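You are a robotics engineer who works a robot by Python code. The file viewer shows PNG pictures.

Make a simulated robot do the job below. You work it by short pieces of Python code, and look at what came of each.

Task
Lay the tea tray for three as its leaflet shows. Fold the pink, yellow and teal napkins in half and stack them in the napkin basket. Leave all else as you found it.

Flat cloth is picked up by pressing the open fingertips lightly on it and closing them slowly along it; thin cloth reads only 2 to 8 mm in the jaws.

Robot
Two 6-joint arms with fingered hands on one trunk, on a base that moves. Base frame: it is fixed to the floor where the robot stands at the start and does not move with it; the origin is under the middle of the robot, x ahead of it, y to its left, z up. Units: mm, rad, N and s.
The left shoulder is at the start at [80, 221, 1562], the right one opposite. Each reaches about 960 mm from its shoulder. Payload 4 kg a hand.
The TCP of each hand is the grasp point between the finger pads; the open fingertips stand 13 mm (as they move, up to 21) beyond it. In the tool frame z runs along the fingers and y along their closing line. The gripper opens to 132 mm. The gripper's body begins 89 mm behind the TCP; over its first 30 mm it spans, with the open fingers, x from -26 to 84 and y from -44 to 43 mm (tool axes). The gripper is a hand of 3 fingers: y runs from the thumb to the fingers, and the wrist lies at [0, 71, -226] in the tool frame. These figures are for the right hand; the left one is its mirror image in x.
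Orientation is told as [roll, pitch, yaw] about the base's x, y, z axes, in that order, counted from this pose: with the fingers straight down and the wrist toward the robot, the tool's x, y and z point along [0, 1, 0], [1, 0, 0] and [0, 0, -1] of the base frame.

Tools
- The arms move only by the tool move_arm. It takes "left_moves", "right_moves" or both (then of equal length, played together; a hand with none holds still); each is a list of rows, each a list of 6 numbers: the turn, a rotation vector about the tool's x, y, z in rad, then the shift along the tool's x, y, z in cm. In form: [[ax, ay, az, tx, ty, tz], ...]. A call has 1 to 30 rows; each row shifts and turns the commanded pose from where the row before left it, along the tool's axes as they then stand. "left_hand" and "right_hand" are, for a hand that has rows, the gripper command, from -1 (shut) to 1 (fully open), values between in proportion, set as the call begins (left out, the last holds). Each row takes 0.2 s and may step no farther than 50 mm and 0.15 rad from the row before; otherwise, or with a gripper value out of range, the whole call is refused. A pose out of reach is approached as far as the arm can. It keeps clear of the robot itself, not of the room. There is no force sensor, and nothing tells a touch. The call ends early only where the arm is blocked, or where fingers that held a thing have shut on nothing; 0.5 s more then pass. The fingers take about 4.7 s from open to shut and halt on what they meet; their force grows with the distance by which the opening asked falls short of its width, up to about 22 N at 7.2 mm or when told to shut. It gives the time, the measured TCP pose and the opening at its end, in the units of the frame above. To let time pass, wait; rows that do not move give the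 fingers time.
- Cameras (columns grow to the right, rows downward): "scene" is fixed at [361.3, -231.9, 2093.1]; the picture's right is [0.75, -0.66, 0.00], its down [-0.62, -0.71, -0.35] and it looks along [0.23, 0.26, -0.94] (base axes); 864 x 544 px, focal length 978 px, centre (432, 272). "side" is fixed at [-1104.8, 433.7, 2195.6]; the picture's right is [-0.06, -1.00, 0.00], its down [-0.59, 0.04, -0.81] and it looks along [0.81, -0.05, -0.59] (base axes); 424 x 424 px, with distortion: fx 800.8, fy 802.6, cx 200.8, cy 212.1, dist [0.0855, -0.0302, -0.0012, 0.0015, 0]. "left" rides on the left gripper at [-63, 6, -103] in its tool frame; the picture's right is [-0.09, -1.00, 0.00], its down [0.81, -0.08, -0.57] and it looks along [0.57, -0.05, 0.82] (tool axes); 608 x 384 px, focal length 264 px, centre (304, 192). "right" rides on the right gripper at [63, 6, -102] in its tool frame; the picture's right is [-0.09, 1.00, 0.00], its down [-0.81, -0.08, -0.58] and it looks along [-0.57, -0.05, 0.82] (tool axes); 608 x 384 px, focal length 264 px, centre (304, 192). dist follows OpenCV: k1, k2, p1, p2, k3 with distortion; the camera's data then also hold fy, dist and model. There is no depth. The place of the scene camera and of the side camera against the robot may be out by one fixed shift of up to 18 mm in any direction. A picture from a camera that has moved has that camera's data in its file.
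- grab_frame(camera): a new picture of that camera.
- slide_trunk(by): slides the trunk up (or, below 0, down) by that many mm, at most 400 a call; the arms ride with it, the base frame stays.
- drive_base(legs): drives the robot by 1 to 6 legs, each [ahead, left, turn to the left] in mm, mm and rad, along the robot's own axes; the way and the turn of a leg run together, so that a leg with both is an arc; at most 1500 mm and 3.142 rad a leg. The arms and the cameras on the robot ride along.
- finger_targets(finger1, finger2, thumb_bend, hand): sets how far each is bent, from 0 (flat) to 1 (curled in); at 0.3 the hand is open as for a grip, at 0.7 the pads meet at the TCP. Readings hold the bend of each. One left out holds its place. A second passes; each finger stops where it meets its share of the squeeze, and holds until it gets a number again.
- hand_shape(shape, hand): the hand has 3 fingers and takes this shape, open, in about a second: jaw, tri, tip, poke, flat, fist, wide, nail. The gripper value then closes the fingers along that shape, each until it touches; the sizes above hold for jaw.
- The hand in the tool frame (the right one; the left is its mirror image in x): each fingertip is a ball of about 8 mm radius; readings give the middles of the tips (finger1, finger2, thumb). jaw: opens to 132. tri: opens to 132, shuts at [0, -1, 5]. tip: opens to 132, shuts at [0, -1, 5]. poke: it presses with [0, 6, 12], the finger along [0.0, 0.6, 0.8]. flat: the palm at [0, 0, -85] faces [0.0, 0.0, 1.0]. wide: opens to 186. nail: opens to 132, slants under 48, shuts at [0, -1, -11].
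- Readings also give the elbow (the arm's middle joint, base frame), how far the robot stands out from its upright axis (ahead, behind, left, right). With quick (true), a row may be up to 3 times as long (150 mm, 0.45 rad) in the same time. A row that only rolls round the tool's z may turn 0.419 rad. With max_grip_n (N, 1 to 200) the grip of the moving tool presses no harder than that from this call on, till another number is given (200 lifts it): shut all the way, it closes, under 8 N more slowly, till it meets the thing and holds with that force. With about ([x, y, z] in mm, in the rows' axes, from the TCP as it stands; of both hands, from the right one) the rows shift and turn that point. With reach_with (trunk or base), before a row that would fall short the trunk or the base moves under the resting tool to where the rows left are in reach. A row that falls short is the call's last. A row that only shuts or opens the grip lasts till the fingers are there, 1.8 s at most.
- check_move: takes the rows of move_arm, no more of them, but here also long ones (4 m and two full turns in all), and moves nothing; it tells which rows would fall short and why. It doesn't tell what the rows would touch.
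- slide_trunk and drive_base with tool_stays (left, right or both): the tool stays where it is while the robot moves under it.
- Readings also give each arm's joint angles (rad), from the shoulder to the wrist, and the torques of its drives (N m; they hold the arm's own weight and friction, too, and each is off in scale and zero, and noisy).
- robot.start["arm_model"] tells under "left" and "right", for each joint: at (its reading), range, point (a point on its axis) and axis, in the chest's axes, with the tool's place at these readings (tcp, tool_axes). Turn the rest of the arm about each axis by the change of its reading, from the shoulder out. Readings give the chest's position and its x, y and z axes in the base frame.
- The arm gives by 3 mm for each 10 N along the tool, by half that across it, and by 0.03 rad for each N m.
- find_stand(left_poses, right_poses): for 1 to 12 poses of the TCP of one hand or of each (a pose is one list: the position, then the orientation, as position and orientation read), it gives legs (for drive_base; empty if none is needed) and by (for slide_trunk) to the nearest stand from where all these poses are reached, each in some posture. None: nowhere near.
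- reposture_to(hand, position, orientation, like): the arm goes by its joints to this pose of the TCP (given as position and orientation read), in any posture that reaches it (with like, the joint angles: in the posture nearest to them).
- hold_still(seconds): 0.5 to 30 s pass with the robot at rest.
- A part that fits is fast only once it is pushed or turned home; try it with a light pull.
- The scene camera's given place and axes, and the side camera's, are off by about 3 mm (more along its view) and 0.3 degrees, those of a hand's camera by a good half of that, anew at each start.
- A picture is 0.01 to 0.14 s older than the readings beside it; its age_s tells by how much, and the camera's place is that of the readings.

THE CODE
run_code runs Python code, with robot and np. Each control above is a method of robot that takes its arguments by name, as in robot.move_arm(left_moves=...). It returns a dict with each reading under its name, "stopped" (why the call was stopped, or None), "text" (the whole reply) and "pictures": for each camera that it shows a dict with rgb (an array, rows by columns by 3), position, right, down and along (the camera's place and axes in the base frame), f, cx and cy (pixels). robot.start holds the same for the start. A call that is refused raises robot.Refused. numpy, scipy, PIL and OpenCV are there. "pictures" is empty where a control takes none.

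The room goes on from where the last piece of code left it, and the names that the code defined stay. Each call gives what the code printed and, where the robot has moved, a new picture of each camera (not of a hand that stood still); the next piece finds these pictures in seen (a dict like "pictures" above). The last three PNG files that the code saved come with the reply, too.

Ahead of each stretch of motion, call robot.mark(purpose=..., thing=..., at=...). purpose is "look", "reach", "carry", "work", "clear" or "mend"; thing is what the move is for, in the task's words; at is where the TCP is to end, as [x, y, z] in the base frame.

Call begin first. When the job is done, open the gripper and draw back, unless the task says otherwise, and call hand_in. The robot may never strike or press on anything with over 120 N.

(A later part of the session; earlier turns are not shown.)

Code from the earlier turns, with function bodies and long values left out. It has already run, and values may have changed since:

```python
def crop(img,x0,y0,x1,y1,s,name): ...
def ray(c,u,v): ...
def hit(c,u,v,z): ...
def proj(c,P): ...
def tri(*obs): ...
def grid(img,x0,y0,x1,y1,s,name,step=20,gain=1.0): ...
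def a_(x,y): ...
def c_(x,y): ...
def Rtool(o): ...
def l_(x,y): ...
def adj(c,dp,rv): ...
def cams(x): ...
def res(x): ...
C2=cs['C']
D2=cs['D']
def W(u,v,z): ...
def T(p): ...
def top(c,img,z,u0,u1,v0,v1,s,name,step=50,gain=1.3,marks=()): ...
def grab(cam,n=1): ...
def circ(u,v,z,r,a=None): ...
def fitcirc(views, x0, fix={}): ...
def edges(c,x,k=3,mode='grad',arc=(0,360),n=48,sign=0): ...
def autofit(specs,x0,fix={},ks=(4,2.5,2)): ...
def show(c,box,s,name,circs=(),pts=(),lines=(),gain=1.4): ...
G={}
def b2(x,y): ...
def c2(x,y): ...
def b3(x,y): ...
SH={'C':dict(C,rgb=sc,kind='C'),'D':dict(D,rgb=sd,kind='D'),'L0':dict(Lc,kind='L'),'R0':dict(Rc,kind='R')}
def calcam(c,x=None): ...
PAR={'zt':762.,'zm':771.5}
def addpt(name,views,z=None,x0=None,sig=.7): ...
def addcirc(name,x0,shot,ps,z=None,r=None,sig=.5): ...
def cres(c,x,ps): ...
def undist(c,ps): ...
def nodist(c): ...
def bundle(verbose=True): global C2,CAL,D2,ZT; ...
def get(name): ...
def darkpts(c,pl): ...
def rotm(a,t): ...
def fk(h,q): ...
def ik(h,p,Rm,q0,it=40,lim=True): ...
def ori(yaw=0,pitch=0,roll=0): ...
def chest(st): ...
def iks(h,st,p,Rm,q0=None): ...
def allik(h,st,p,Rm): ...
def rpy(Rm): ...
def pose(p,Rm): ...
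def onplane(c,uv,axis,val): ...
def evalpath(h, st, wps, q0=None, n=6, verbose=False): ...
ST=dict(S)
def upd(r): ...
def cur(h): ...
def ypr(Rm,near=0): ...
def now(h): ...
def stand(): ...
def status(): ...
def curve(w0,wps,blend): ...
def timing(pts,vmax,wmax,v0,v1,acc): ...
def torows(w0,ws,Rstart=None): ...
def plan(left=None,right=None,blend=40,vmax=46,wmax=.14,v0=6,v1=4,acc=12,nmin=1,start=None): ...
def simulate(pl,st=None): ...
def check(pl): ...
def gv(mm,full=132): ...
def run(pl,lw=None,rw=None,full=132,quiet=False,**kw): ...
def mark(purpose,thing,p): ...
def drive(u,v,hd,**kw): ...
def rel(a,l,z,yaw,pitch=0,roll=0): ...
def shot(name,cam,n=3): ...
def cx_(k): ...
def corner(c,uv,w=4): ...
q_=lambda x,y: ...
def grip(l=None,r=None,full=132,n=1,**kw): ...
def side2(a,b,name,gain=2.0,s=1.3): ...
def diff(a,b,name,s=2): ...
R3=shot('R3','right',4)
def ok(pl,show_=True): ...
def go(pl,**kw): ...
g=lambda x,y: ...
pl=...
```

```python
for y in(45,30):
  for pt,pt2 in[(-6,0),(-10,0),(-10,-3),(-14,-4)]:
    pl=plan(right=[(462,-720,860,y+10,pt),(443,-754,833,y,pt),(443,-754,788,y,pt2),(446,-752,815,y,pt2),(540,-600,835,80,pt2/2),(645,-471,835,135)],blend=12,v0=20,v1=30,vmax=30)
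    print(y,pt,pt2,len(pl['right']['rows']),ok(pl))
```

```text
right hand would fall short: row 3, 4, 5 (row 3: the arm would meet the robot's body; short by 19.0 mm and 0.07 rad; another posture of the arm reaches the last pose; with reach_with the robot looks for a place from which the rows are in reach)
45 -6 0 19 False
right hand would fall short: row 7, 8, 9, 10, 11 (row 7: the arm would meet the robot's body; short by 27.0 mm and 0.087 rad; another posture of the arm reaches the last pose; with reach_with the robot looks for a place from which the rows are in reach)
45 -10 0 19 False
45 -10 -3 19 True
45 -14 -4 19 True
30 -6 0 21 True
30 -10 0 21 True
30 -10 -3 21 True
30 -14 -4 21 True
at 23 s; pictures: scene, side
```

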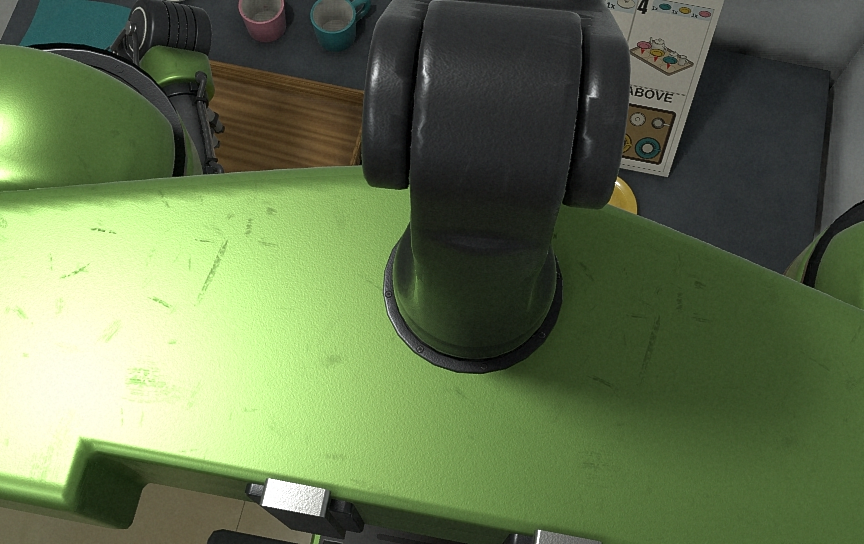

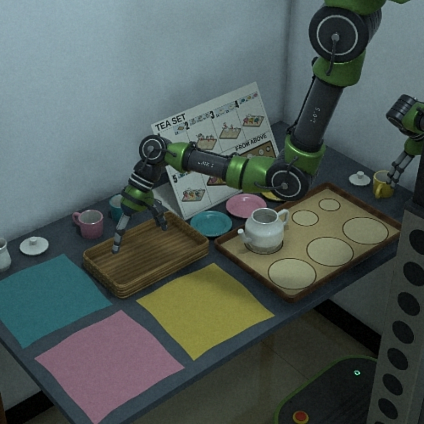

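```python
mark('reach','sugar bowl',(443,-754,788))
pl=plan(right=[(460,-722,862,40,-9),(443,-754,835,28,-9),(443,-754,788,28,0)],blend=[25,18],vmax=34);go(pl,rw=108)
grip(r=0);print(ST['right_fingertips'])
A=shot('Rs0','right',2)
pl=plan(right=[(446,-751,818,28),(530,-610,835,72),(645,-471.4,835,135),(645,-471.4,806,135)],blend=[16,60,22],vmax=42,acc=9);print(ok(pl));simulate(pl)
```

```text
t 25.6 stopped: None stand [ 259.3 -398.6 1562.2    2.2]
  left [707.5  86.8 941.1 -87.8   0.   -0.2] w 132.0 q [ 0.42  0.12  1.49 -0.64 -1.33 -1.93]
  right [ 442.5 -755.1  788.1   27.7   -0.1   -0.3] w 108.3 q [ 0.64 -0.37  1.48 -0.61 -1.5  -0.92]
t 28.0 stopped: None stand [ 259.3 -398.6 1562.2    2.2]
  left [707.5  86.8 941.1 -87.8   0.   -0.2] w 132.0 q [ 0.42  0.12  1.49 -0.64 -1.33 -1.93]
  right [ 442.2 -754.9  788.    27.7   -0.1   -0.4] w 66.7 q [ 0.64 -0.37  1.48 -0.61 -1.5  -0.91]
[[11.9, 42.6, 4.3], [-12.4, 42.9, 4.8], [-0.1, -40.7, 3.9]]
True
right 18 rows; margins [0.48, 0.43, 0.4, 0.37, 0.34, 0.31, 0.3, 0.3, 0.32, 0.35, 0.4, 0.45, 0.51, 0.58, 0.64, 0.7, 0.76, 0.78] max dq 0.18 q end [-0.63 -0.09  1.3  -0.74 -1.23 -1.42]
at 28 s; pictures: scene, right, side
```

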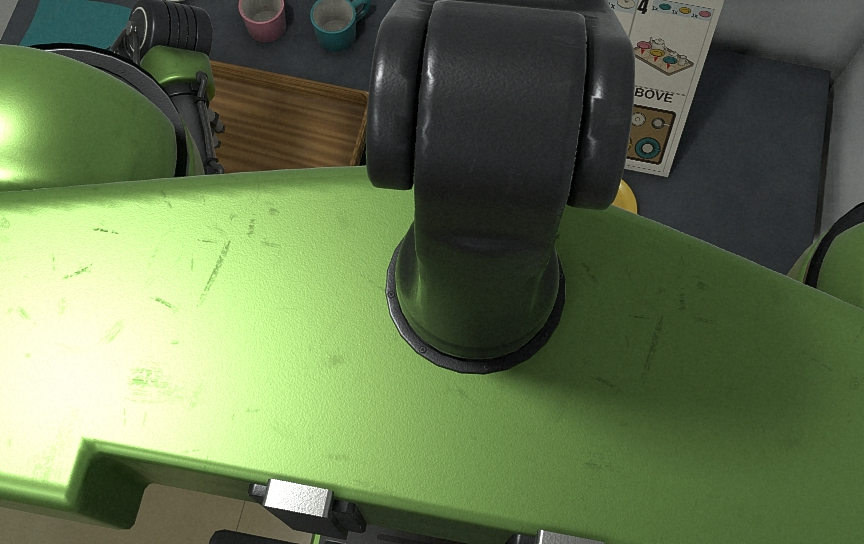

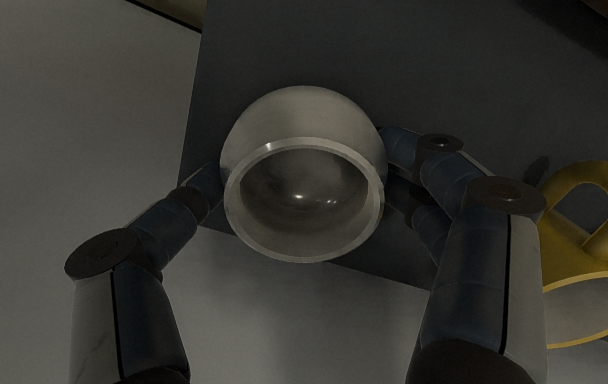

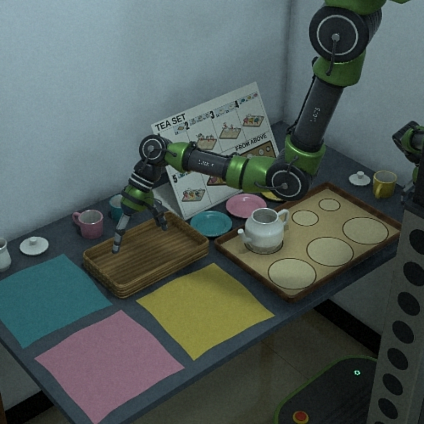

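```python
mark('carry','sugar bowl',(645,-471.4,795.5))
go(pl)
B=shot('Rs1','right',2);diff(A['rgb'],B['rgb'],'a.png')
p=now('right');show(B,(100,0,500,300),3,'b.png',circs=[(p[0],p[1],p[2]+25.3,31.2),cx_('m_sug')],gain=2)
```

```text
t 32.3 stopped: None stand [ 259.3 -398.6 1562.2    2.2]
  left [707.3  87.1 941.1 -87.8   0.1  -0.2] w 132.0 q [ 0.42  0.11  1.49 -0.64 -1.33 -1.93]
  right [ 645.5 -471.4  806.5  135.1   -0.     0. ] w 66.7 q [-0.62 -0.09  1.31 -0.74 -1.23 -1.43]
at 32 s; pictures: scene, right, side, a.png, b.png
```

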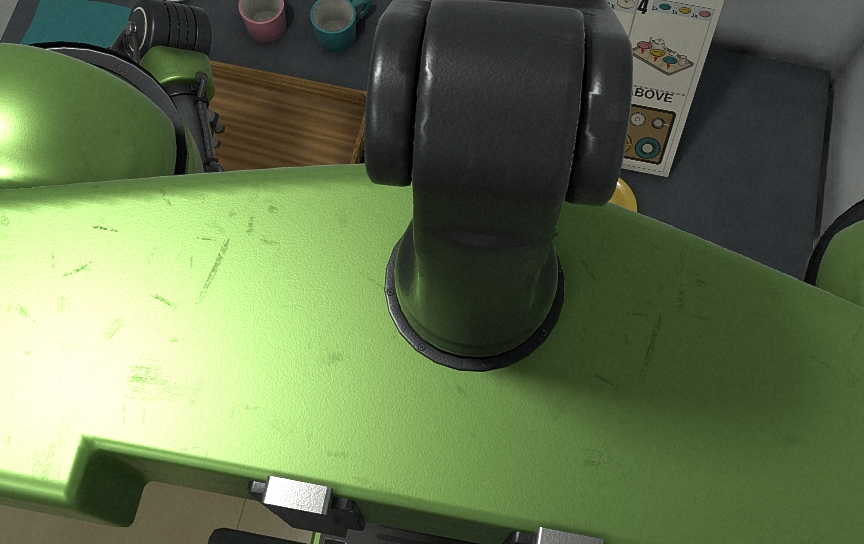

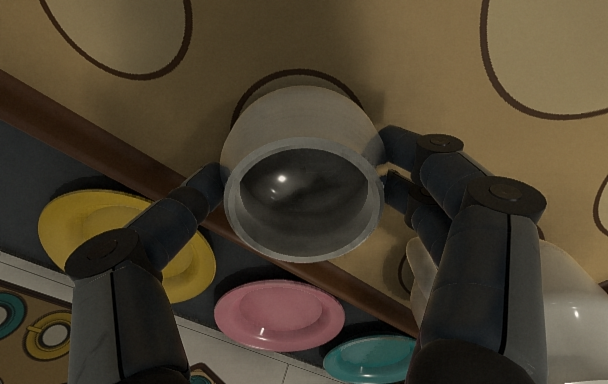

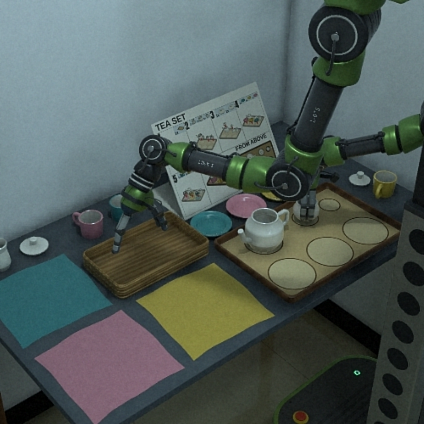

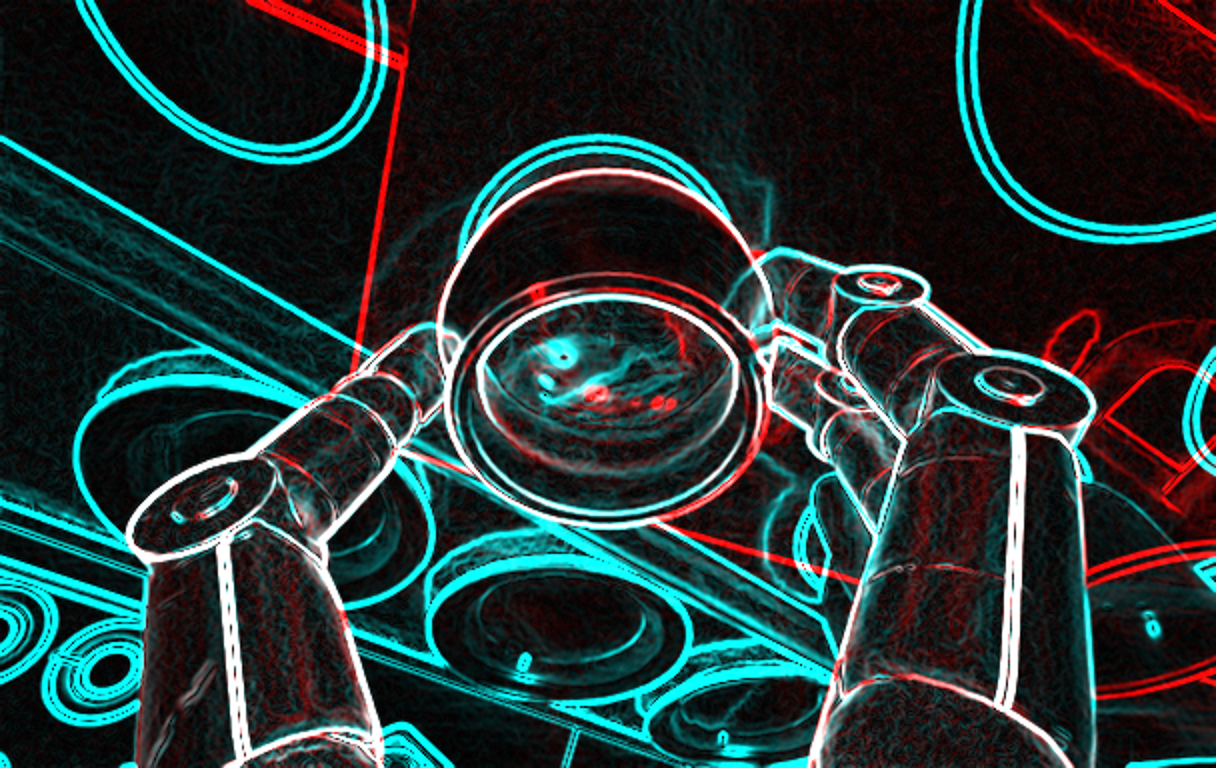

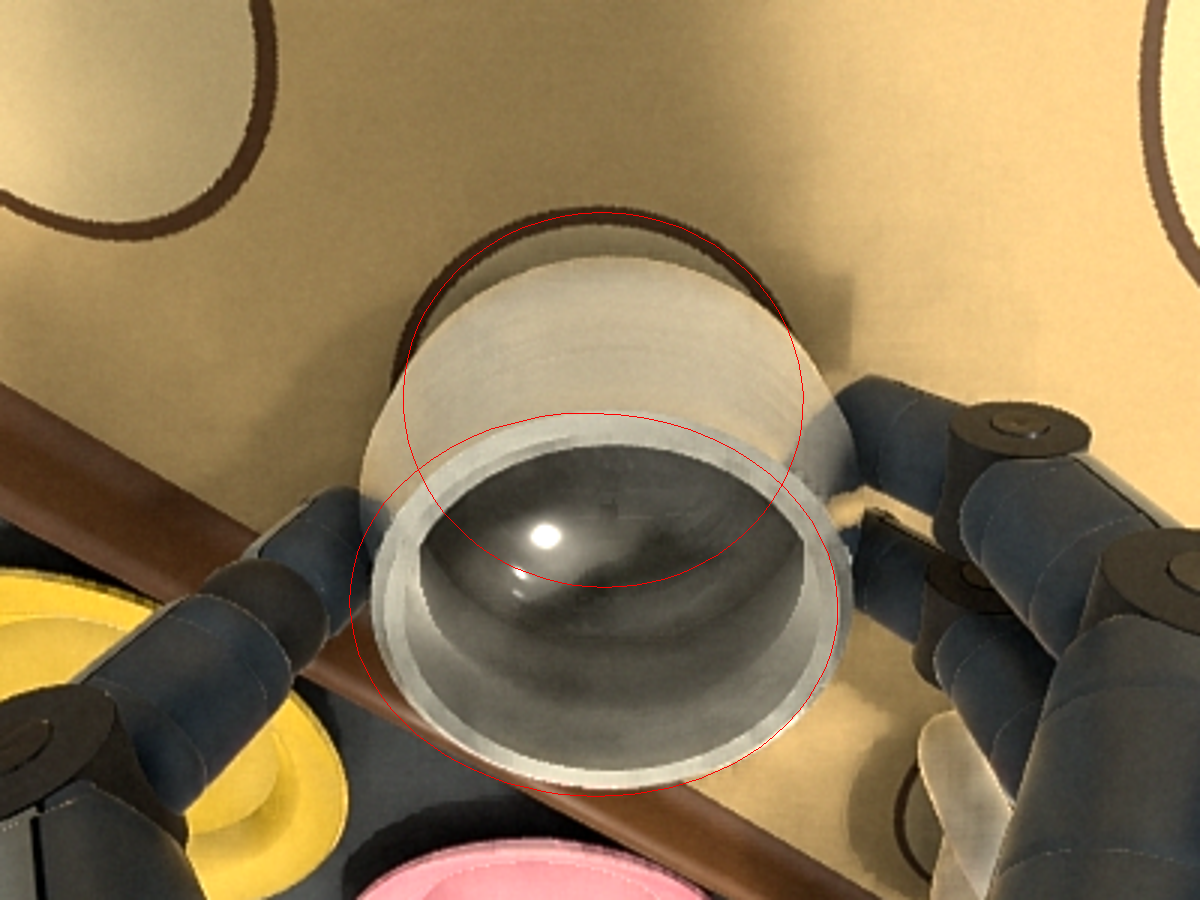

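```python
pl=plan(right=[(647.1,-473.5,794.3,135)],v0=6,v1=2,acc=4);go(pl)
mark('clear','sugar bowl',(647,-473.5,860))
grip(r=98)
L1=calcam(SH['L1']);L2=calcam(SH['L2'])
jr=fitcirc([(D2,[b3(*p) for p in[(0,579),(40,587),(66,610),(68,640),(45,680),(0,705)]]),(L1,[(500+x/8-.5,190+y/8-.5) for x,y in[(864,665),(810,705),(777,765),(790,803),(850,818)]]),(L2,[q_(*p) for p in[(1075,823),(1045,830),(1033,845),(1042,861),(1060,866)]])],(1036,328,835,24));print('jug rim',jr)
j=jr[0]
o,d=ray(L1,607,232);o,d=T(o),T(d)
for z in(775,785,795,805,815):
    p=o+d*(z-o[2])/d[2];print(z,np.hypot(*(p[:2]-j[:2])).round(),np.degrees(np.arctan2(p[1]-j[1],p[0]-j[0])).round())
show(L1,(500,190,608,320),6,'a.png',circs=[j,(j[0],j[1],778,31),(j[0],j[1],820,21)])
show(D2,(0,225,40,280),14,'b.png',circs=[j,(j[0],j[1],778,31),(j[0],j[1],820,21)])
for yl in(-120,70):
    print(yl,robot.find_stand(left_poses=[pose((j[0],j[1],810),ori(yl))],right_poses=[pose((1046,219,790),ori(170))])['text'])
```

```text
t 33.2 stopped: None stand [ 259.3 -398.6 1562.3    2.2]
  left [707.3  87.1 941.2 -87.8   0.1  -0.2] w 132.0 q [ 0.42  0.11  1.49 -0.64 -1.33 -1.93]
  right [ 647.1 -473.5  795.5  135.1   -0.     0. ] w 66.7 q [-0.61 -0.08  1.26 -0.75 -1.19 -1.41]
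t 34.3 stopped: None stand [ 259.3 -398.6 1562.2    2.2]
  left [707.3  87.1 941.1 -87.8   0.1  -0.2] w 132.0 q [ 0.42  0.11  1.49 -0.64 -1.33 -1.93]
  right [ 647.4 -473.5  794.6  135.1   -0.     0. ] w 96.7 q [-0.61 -0.07  1.26 -0.76 -1.19 -1.41]
jug rim (array([1036.5,  332. ,  836.6,   29.8]), 0.46)
775 30.0 98.0
785 29.0 134.0
795 38.0 161.0
805 53.0 176.0
815 69.0 -176.0
-120 legs: [[150.0, 450.0, 0.0]]
by: -500.0
70 legs: [[525.0, 975.0, 0.0], [0.0, 0.0, -0.262]]
by: -200.0
at 34 s; pictures: scene, right, side, a.png, b.png
```

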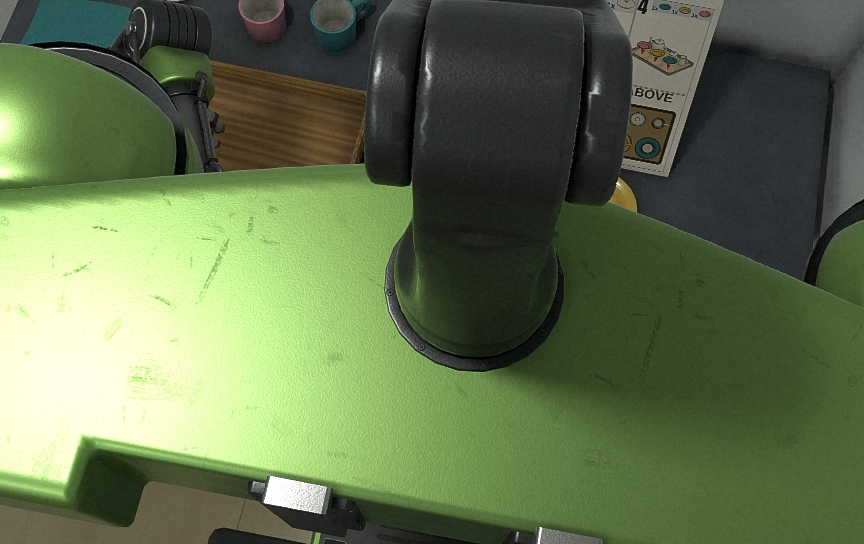

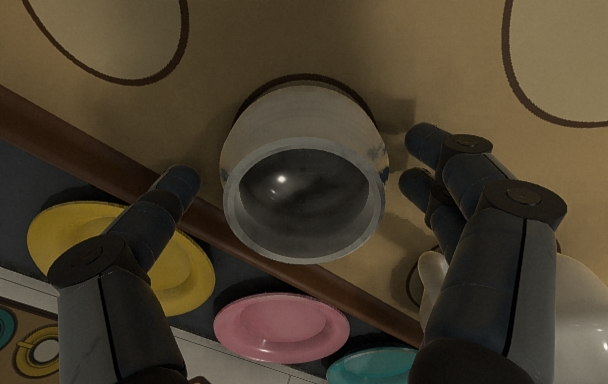

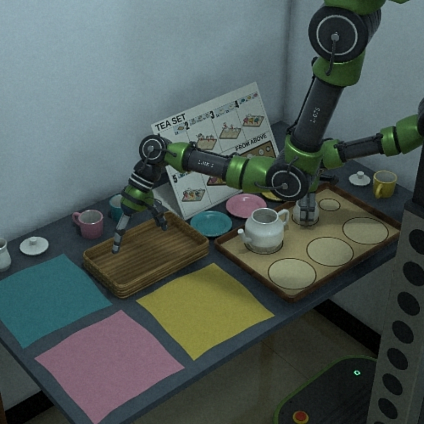

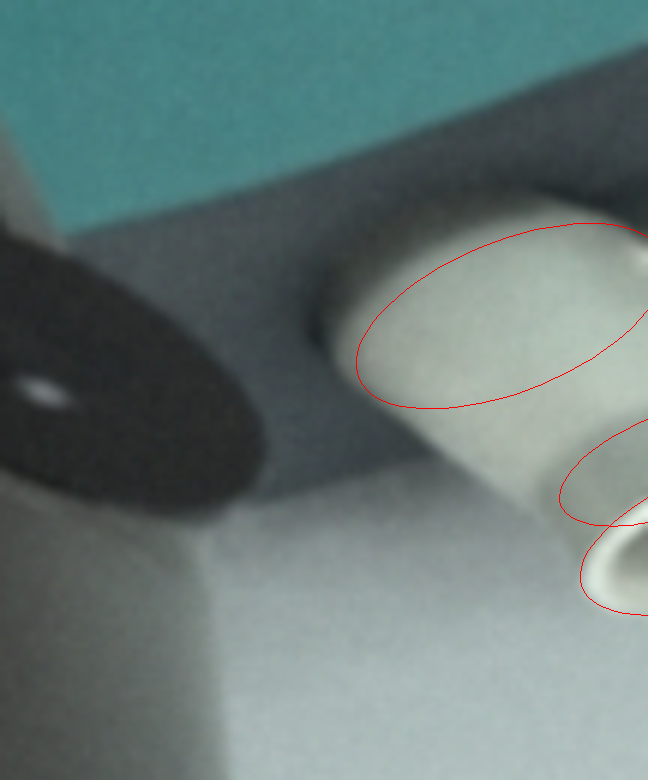

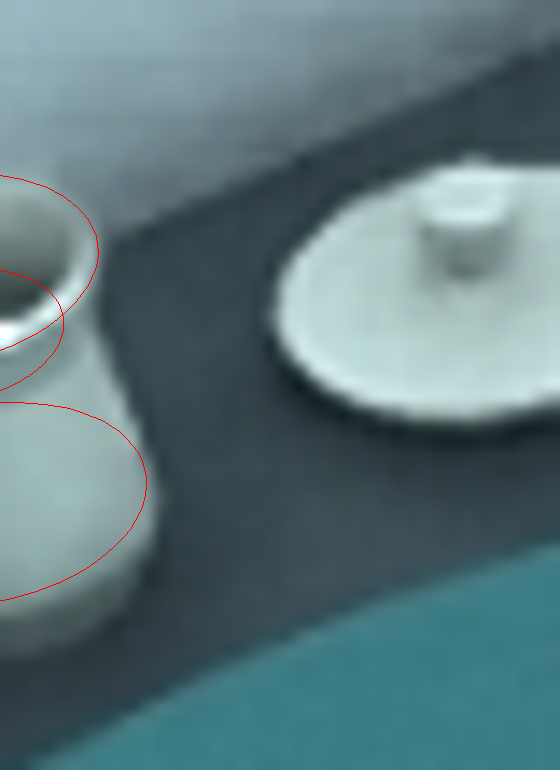

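```python
for st in[(350,55,1290,5),(350,55,1330,5),(340,55,1260,5)]:
    print(st,'L',evalpath('left',st,[(1015,335,930,-125),(1034,329,810,-125),(1034,329,880,-125),(980,440,900,-115)],verbose=st[2]==1290)[0],
     'R',evalpath('right',st,[(960,30,930,165),(1040,205,850,185),(1046,219,790,185),(1040,200,860,185),(960,60,900,165)],verbose=st[2]==1290)[0])
def torel(p,st):
    b=np.radians(st[3]);d=np.array(p[:2])-st[:2];return (d[0]*np.cos(b)+d[1]*np.sin(b),-d[0]*np.sin(b)+d[1]*np.cos(b),p[2]+stand()[2]-st[2],p[3]-st[3])
SL=(350,55,1290,5)
wl=rel(*torel((1015,335,930,-125),SL));wr=rel(*torel((960,30,930,165),SL));print(wl,wr)
pl=plan(left=[wl],right=[(647,-473.5,900,135),wr],blend=50);simulate(pl);print(ok(pl))
```

```text
[1034.  329.  810. -125.    0.    0.] [-0.11  0.59  1.19 -0.57 -1.38 -2.17] 0.63 [ 651.  278. 1000.] [ 994.  271. 1036.]
   [1034.  329.  880. -125.    0.    0.] [-0.11  0.63  1.33 -0.56 -1.53 -2.27] 0.48 [ 663.  277. 1010.] [ 994.  271. 1106.]
   [ 980.  440.  900. -115.    0.    0.] [ 0.09  0.55  1.52 -0.56 -1.62 -2.34] 0.38 [638. 321. 992.] [ 950.  376. 1126.]
   [1040.  205.  850.  185.    0.    0.] [-0.51  0.77  0.99 -0.35 -1.16 -2.59] 0.42 [ 687.    5. 1047.] [ 970.  199. 1076.]
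   [1046.  219.  790.  185.    0.    0.] [-0.53  0.83  0.7  -0.41 -0.95 -2.47] 0.45 [ 697.   17. 1067.] [ 976.  213. 1016.]
   [1040.  200.  860.  185.    0.    0.] [-0.51  0.76  1.04 -0.34 -1.19 -2.6 ] 0.4 [ 687.    2. 1045.] [ 970.  194. 1086.]
   [960.  60. 900. 165.   0.   0.] [-0.4   0.44  1.71 -0.45 -1.6  -2.53] 0.4 [622. -66. 968.] [ 892.   78. 1126.]
(350, 55, 1290, 5) L 0.35 R 0.34
(350, 55, 1330, 5) L 0.43 R 0.18
(340, 55, 1260, 5) L 0.31 R 0.29
(np.float64(937.1159101869351), np.float64(-151.27593764640702), 1202.1999999999998, np.float64(-127.78371506477409), 0, 0) (np.float64(867.3682173807198), np.float64(-453.2449084831634), 1202.1999999999998, np.float64(162.2162849352259), 0, 0)
left 14 rows; margins [0.67, 0.64, 0.61, 0.56, 0.52, 0.48, 0.44, 0.41, 0.38, 0.37, 0.35, 0.35, 0.35, 0.35] max dq 0.07 q end [-0.1   0.63  1.49 -0.56 -1.66 -2.36]
right 14 rows; margins [0.79, 0.73, 0.66, 0.58, 0.55, 0.52, 0.5, 0.47, 0.44, 0.41, 0.38, 0.36, 0.34, 0.34] max dq 0.14 q end [-0.35  0.45  1.8  -0.43 -1.67 -2.61]
True
at 34 s; pictures: scene, side
```

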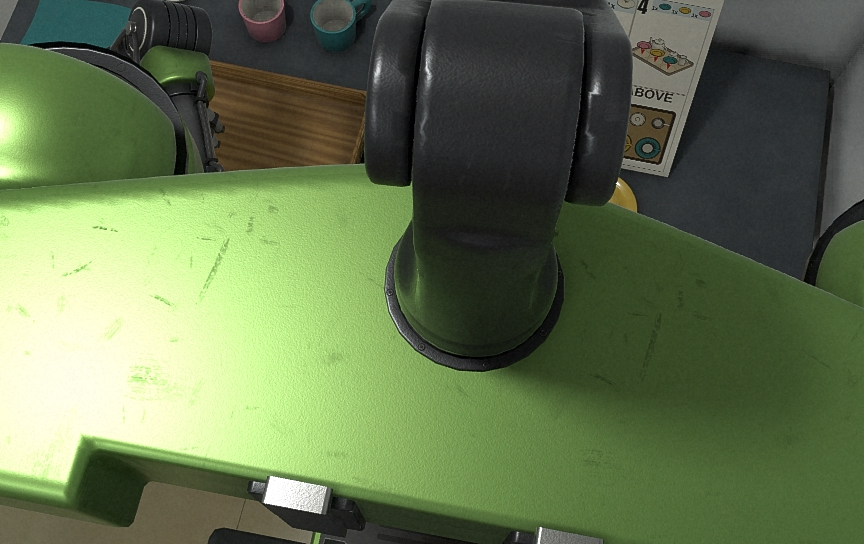

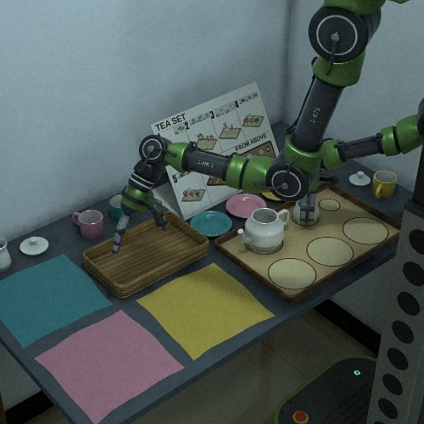

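```python
mark('reach','milk jug',(1015,335,940))
go(pl,lw=92,quiet=True)
drive(350,55,5)
```

```text
[119.07896628553048, 447.0861397135701, 0.04858499331767506]
t 40.9 stopped: None stand [ 351.4   52.2 1562.2    4.2]
  left [1022.4  323.3 1203.  -125.6   -0.1    0.2] w 91.3 q [-0.1   0.63  1.5  -0.56 -1.67 -2.36]
  right [ 963.2   17.3 1201.5  164.    -0.2    0.2] w 96.9 q [-0.34  0.44  1.82 -0.43 -1.68 -2.62]
at 41 s; pictures: scene, right, left, side
```

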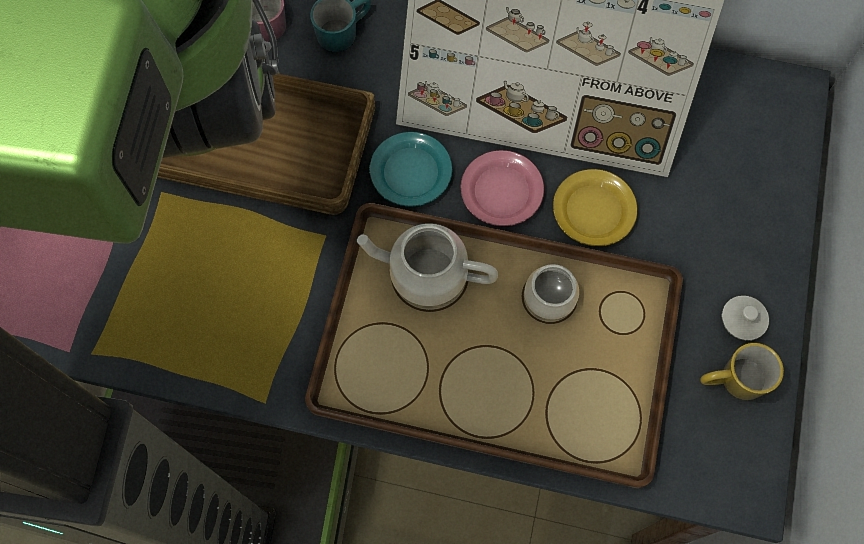

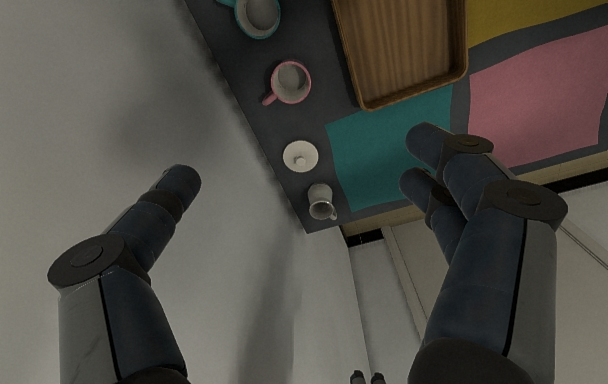

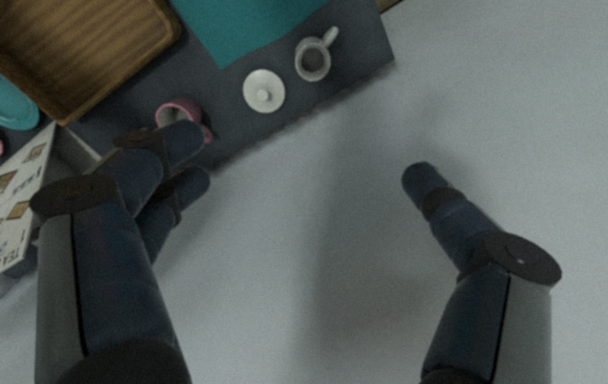

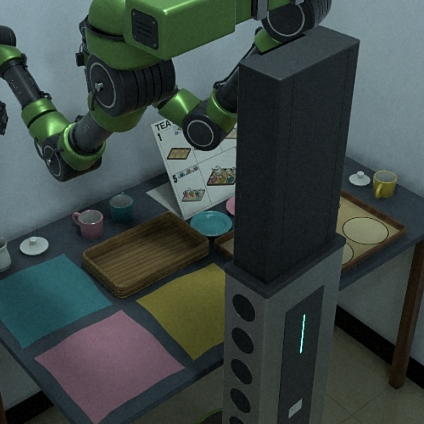

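```python
L4=shot('L4','left',4);R4=shot('R4','right',4);C4=shot('C4','scene',4)
mark('reach','milk jug',(1022,323,943))
upd(robot.slide_trunk(by=-260));status()
L5=shot('L5','left',5);R5=shot('R5','right',5)
show(L5,(100,0,500,260),3.6,'a.png',circs=[(1034,329,836,26),G['plid']],gain=1.5)
show(R5,(100,0,500,300),3.4,'b.png',circs=[(1034,329,836,26),G['plid'],G['cupP']],gain=1.9)
show(C4,(330,190,680,350),4,'c.png',circs=[(640.5,-296.5,862.6,37.8),(645.2,-471.5,820.5,31)],gain=1.3)
```

```text
t 44.5 stopped: None stand [ 351.5   52.5 1302.5    4.2]
  left [1022.9  325.9  943.5 -125.6   -0.1    0.1] w 91.3 q [-0.1   0.63  1.5  -0.56 -1.67 -2.36]
  right [964.1  20.3 942.5 164.1  -0.1   0.2] w 96.9 q [-0.34  0.45  1.82 -0.43 -1.68 -2.62]
at 45 s; pictures: scene, right, left, side, a.png, b.png, c.png
```

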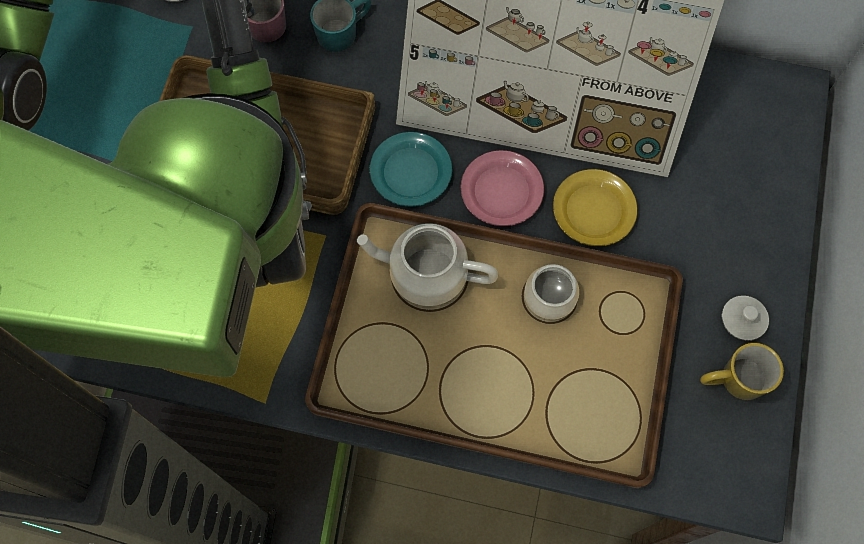

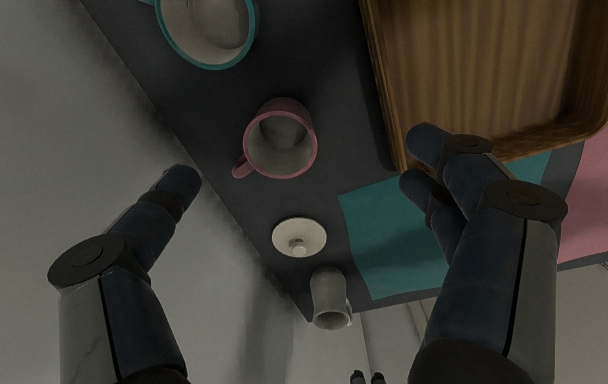

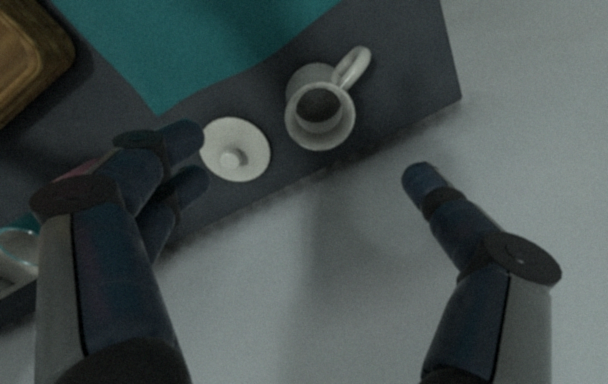

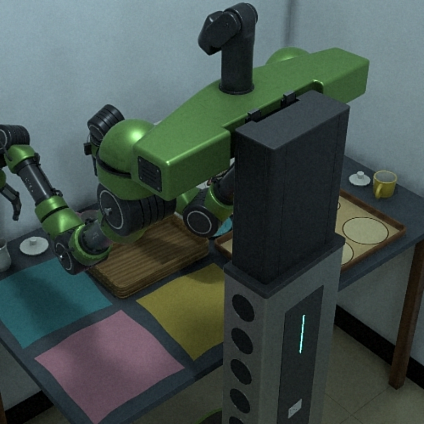

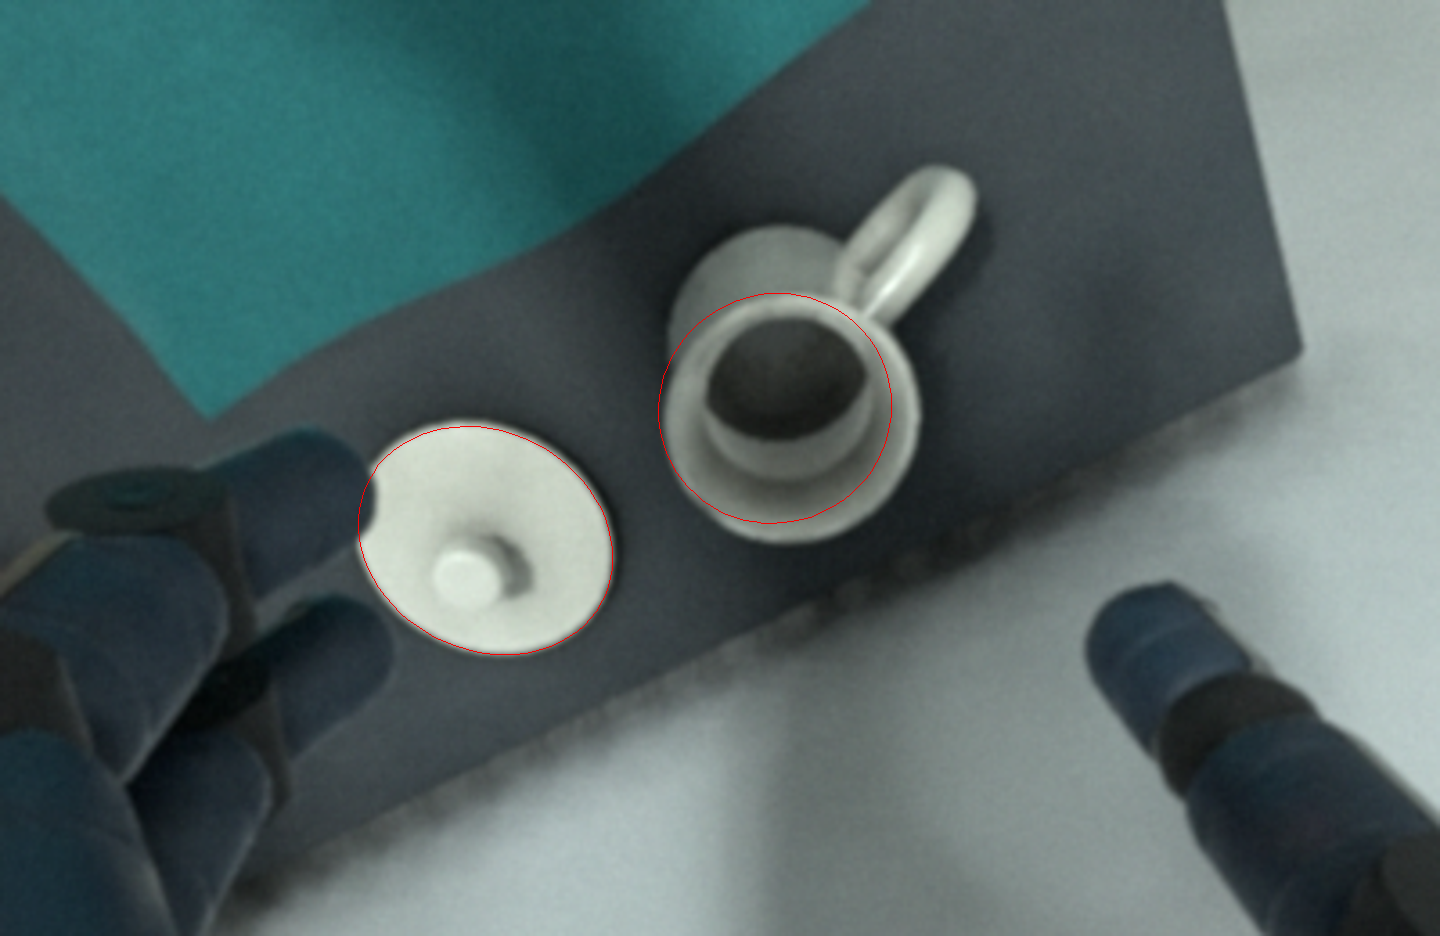

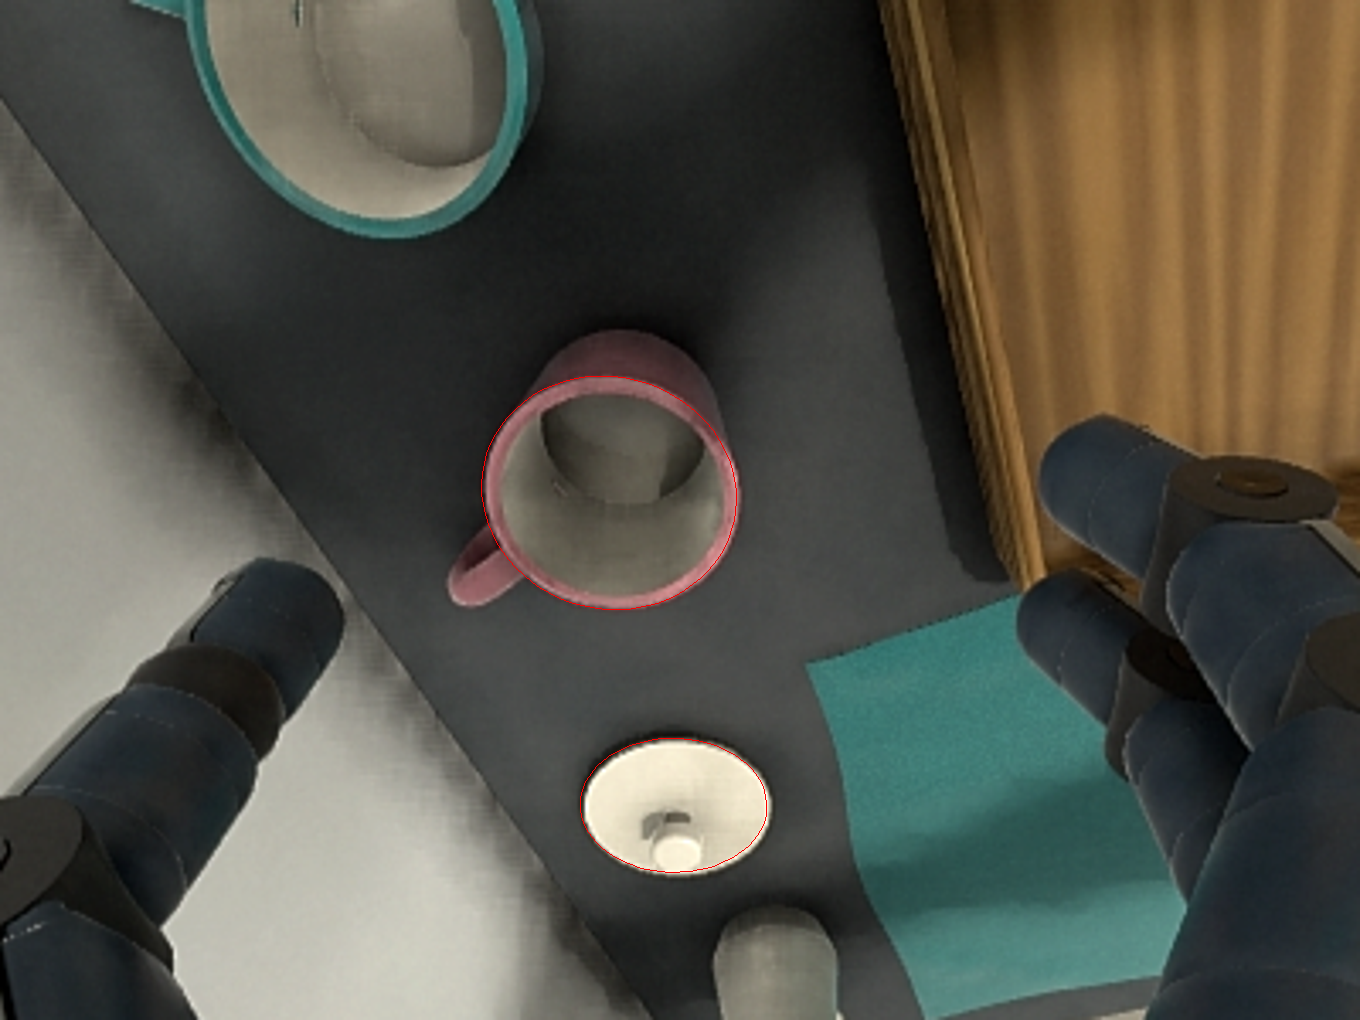

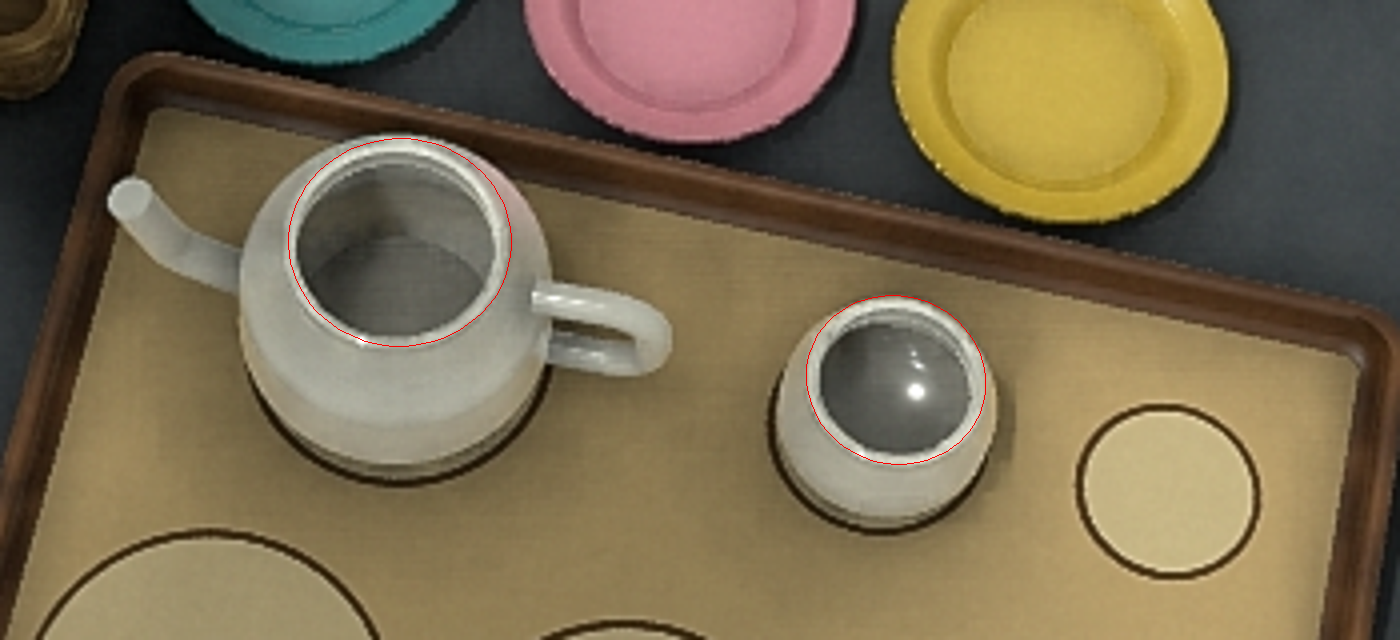

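```python
l5=lambda x,y:(100+x/3.6-.5,y/3.6-.5);r5=lambda x,y:(100+x/3.4-.5,y/3.4-.5)
addcirc('jug',(1035,332,838,28),'L5',[l5(*p) for p in[(790,292),(720,312),(675,370),(665,425),(695,500),(790,545),(870,512),(920,415),(900,350)]],sig=.7)
addcirc('jug',(1035,332,838,28),'D',[b3(*p) for p in[(0,579),(40,587),(66,610),(68,640),(45,680),(0,705)]],sig=.7)
addcirc('jug',(1035,332,838,28),'L1',[(500+x/8-.5,190+y/8-.5) for x,y in[(864,665),(810,705),(777,765),(790,803),(850,818)]],sig=.8)
addcirc('jug',(1035,332,838,28),'L2',[q_(*p) for p in[(1075,823),(1045,830),(1033,845),(1042,861),(1060,866)]],sig=.8)
for sh in('D','L2','R5','R4','L4','L5'):
    c=calcam(SH[sh]);e=edges(c,G['plid'],2.5,sign=-1)
    if sh=='L5': e=[p for p in e if p[0]>208]
    addcirc('plid',G['plid'],sh,e,sig=.8)
addpt('pknob',{'L5':l5(466,580),'R5':r5(677,854),'D':b3(333,592)})
for sh in('C','D','L1','L2','R5','R4'):
    c=calcam(SH[sh]);addcirc('cupP',G['cupP'],sh,edges(c,G['cupP'],2,sign=-1),z='zc',r='rcup',sig=.8)
for sh in('C','D','R5','R4'):
    c=calcam(SH[sh]);addcirc('cupT',G['cupT'],sh,edges(c,G['cupT'],3,sign=-1),z='zc',r='rcup',sig=.8)
addpt('n5',{'L5':l5(210,418),'R5':r5(807,664)},z='zt')
bundle()
for k in['jug','plid','pknob','cupP','cupT','cupY']: print(k,get(k))
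print(PAR['zc'],PAR['rcup'])
L5=calcam(SH['L5']);R5=calcam(SH['R5']);R4=calcam(SH['R4']);L4=calcam(SH['L4'])
def hdir(c,uv,z,o): 
    p=T(hit(c,*uv,z));return round(np.degrees(np.arctan2(p[1]-o['v'],p[0]-o['u'])),1),round(np.hypot(p[1]-o['v'],p[0]-o['u']),1)
j=get('jug');k=get('pknob');pl_=get('plid')
print('jug handle',hdir(L5,l5(950,200),812,j),hdir(L5,l5(900,280),826,j))
print('pink',hdir(R5,r5(465,592),805,get('cupP')),'teal',hdir(C2,a_(1098,12),805,get('cupT')),'yellow',hdir(C2,b2(375,762),805,get('cupY')),hdir(calcam(SH['R3']),(100+765/3,600/3),805,get('cupY')))
cc=[(k['u'],k['v'],k['z'],9.5),(k['u'],k['v'],778,8),tuple(pl_.values()),(j['u'],j['v'],j['z'],j['r']),(j['u'],j['v'],776,32),(j['u'],j['v'],820,22)]
show(R5,(255,200,375,340),7,'a.png',circs=cc,gain=1.4);show(L5,(180,30,390,200),6,'b.png',circs=cc,gain=1.3);show(D2,(0,225,60,280),14,'c.png',circs=cc,gain=1.1)
```

```text
cost 78.4 n 1946 cal [ 8.555 -0.308  3.94   1.123 -0.062 -0.768 -0.004  0.001 -0.    -0.62   0.043  1.027  0.     0.003 -0.001 -0.178 -0.38   0.349 -0.    -0.001  0.001
  2.663 -0.72  -2.726 -0.002  0.001 -0.005] 
zt 760.0±1.2 zm 767.6±1.1
jug {'u': 1038.1, 'v': 330.8, 'z': 835.9, 'r': 28.7}
plid {'u': 1045.0, 'v': 218.7, 'z': 769.6, 'r': 40.8}
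pknob {'u': 1044.5, 'v': 218.8, 'z': 793.4}
cupP {'u': 998.2, 'v': 53.9}
cupT {'u': 1006.0, 'v': -59.2}
cupY {'u': 589.6, 'v': -759.6}
819.1182924936767 35.2045843829891
jug handle (np.float64(110.5), np.float64(54.9)) (np.float64(111.1), np.float64(37.0))
pink (np.float64(16.3), np.float64(62.2)) teal (np.float64(-46.8), np.float64(57.2)) yellow (np.float64(111.3), np.float64(65.4)) (np.float64(114.7), np.float64(65.4))
at 45 s; pictures: a.png, b.png, c.png
```

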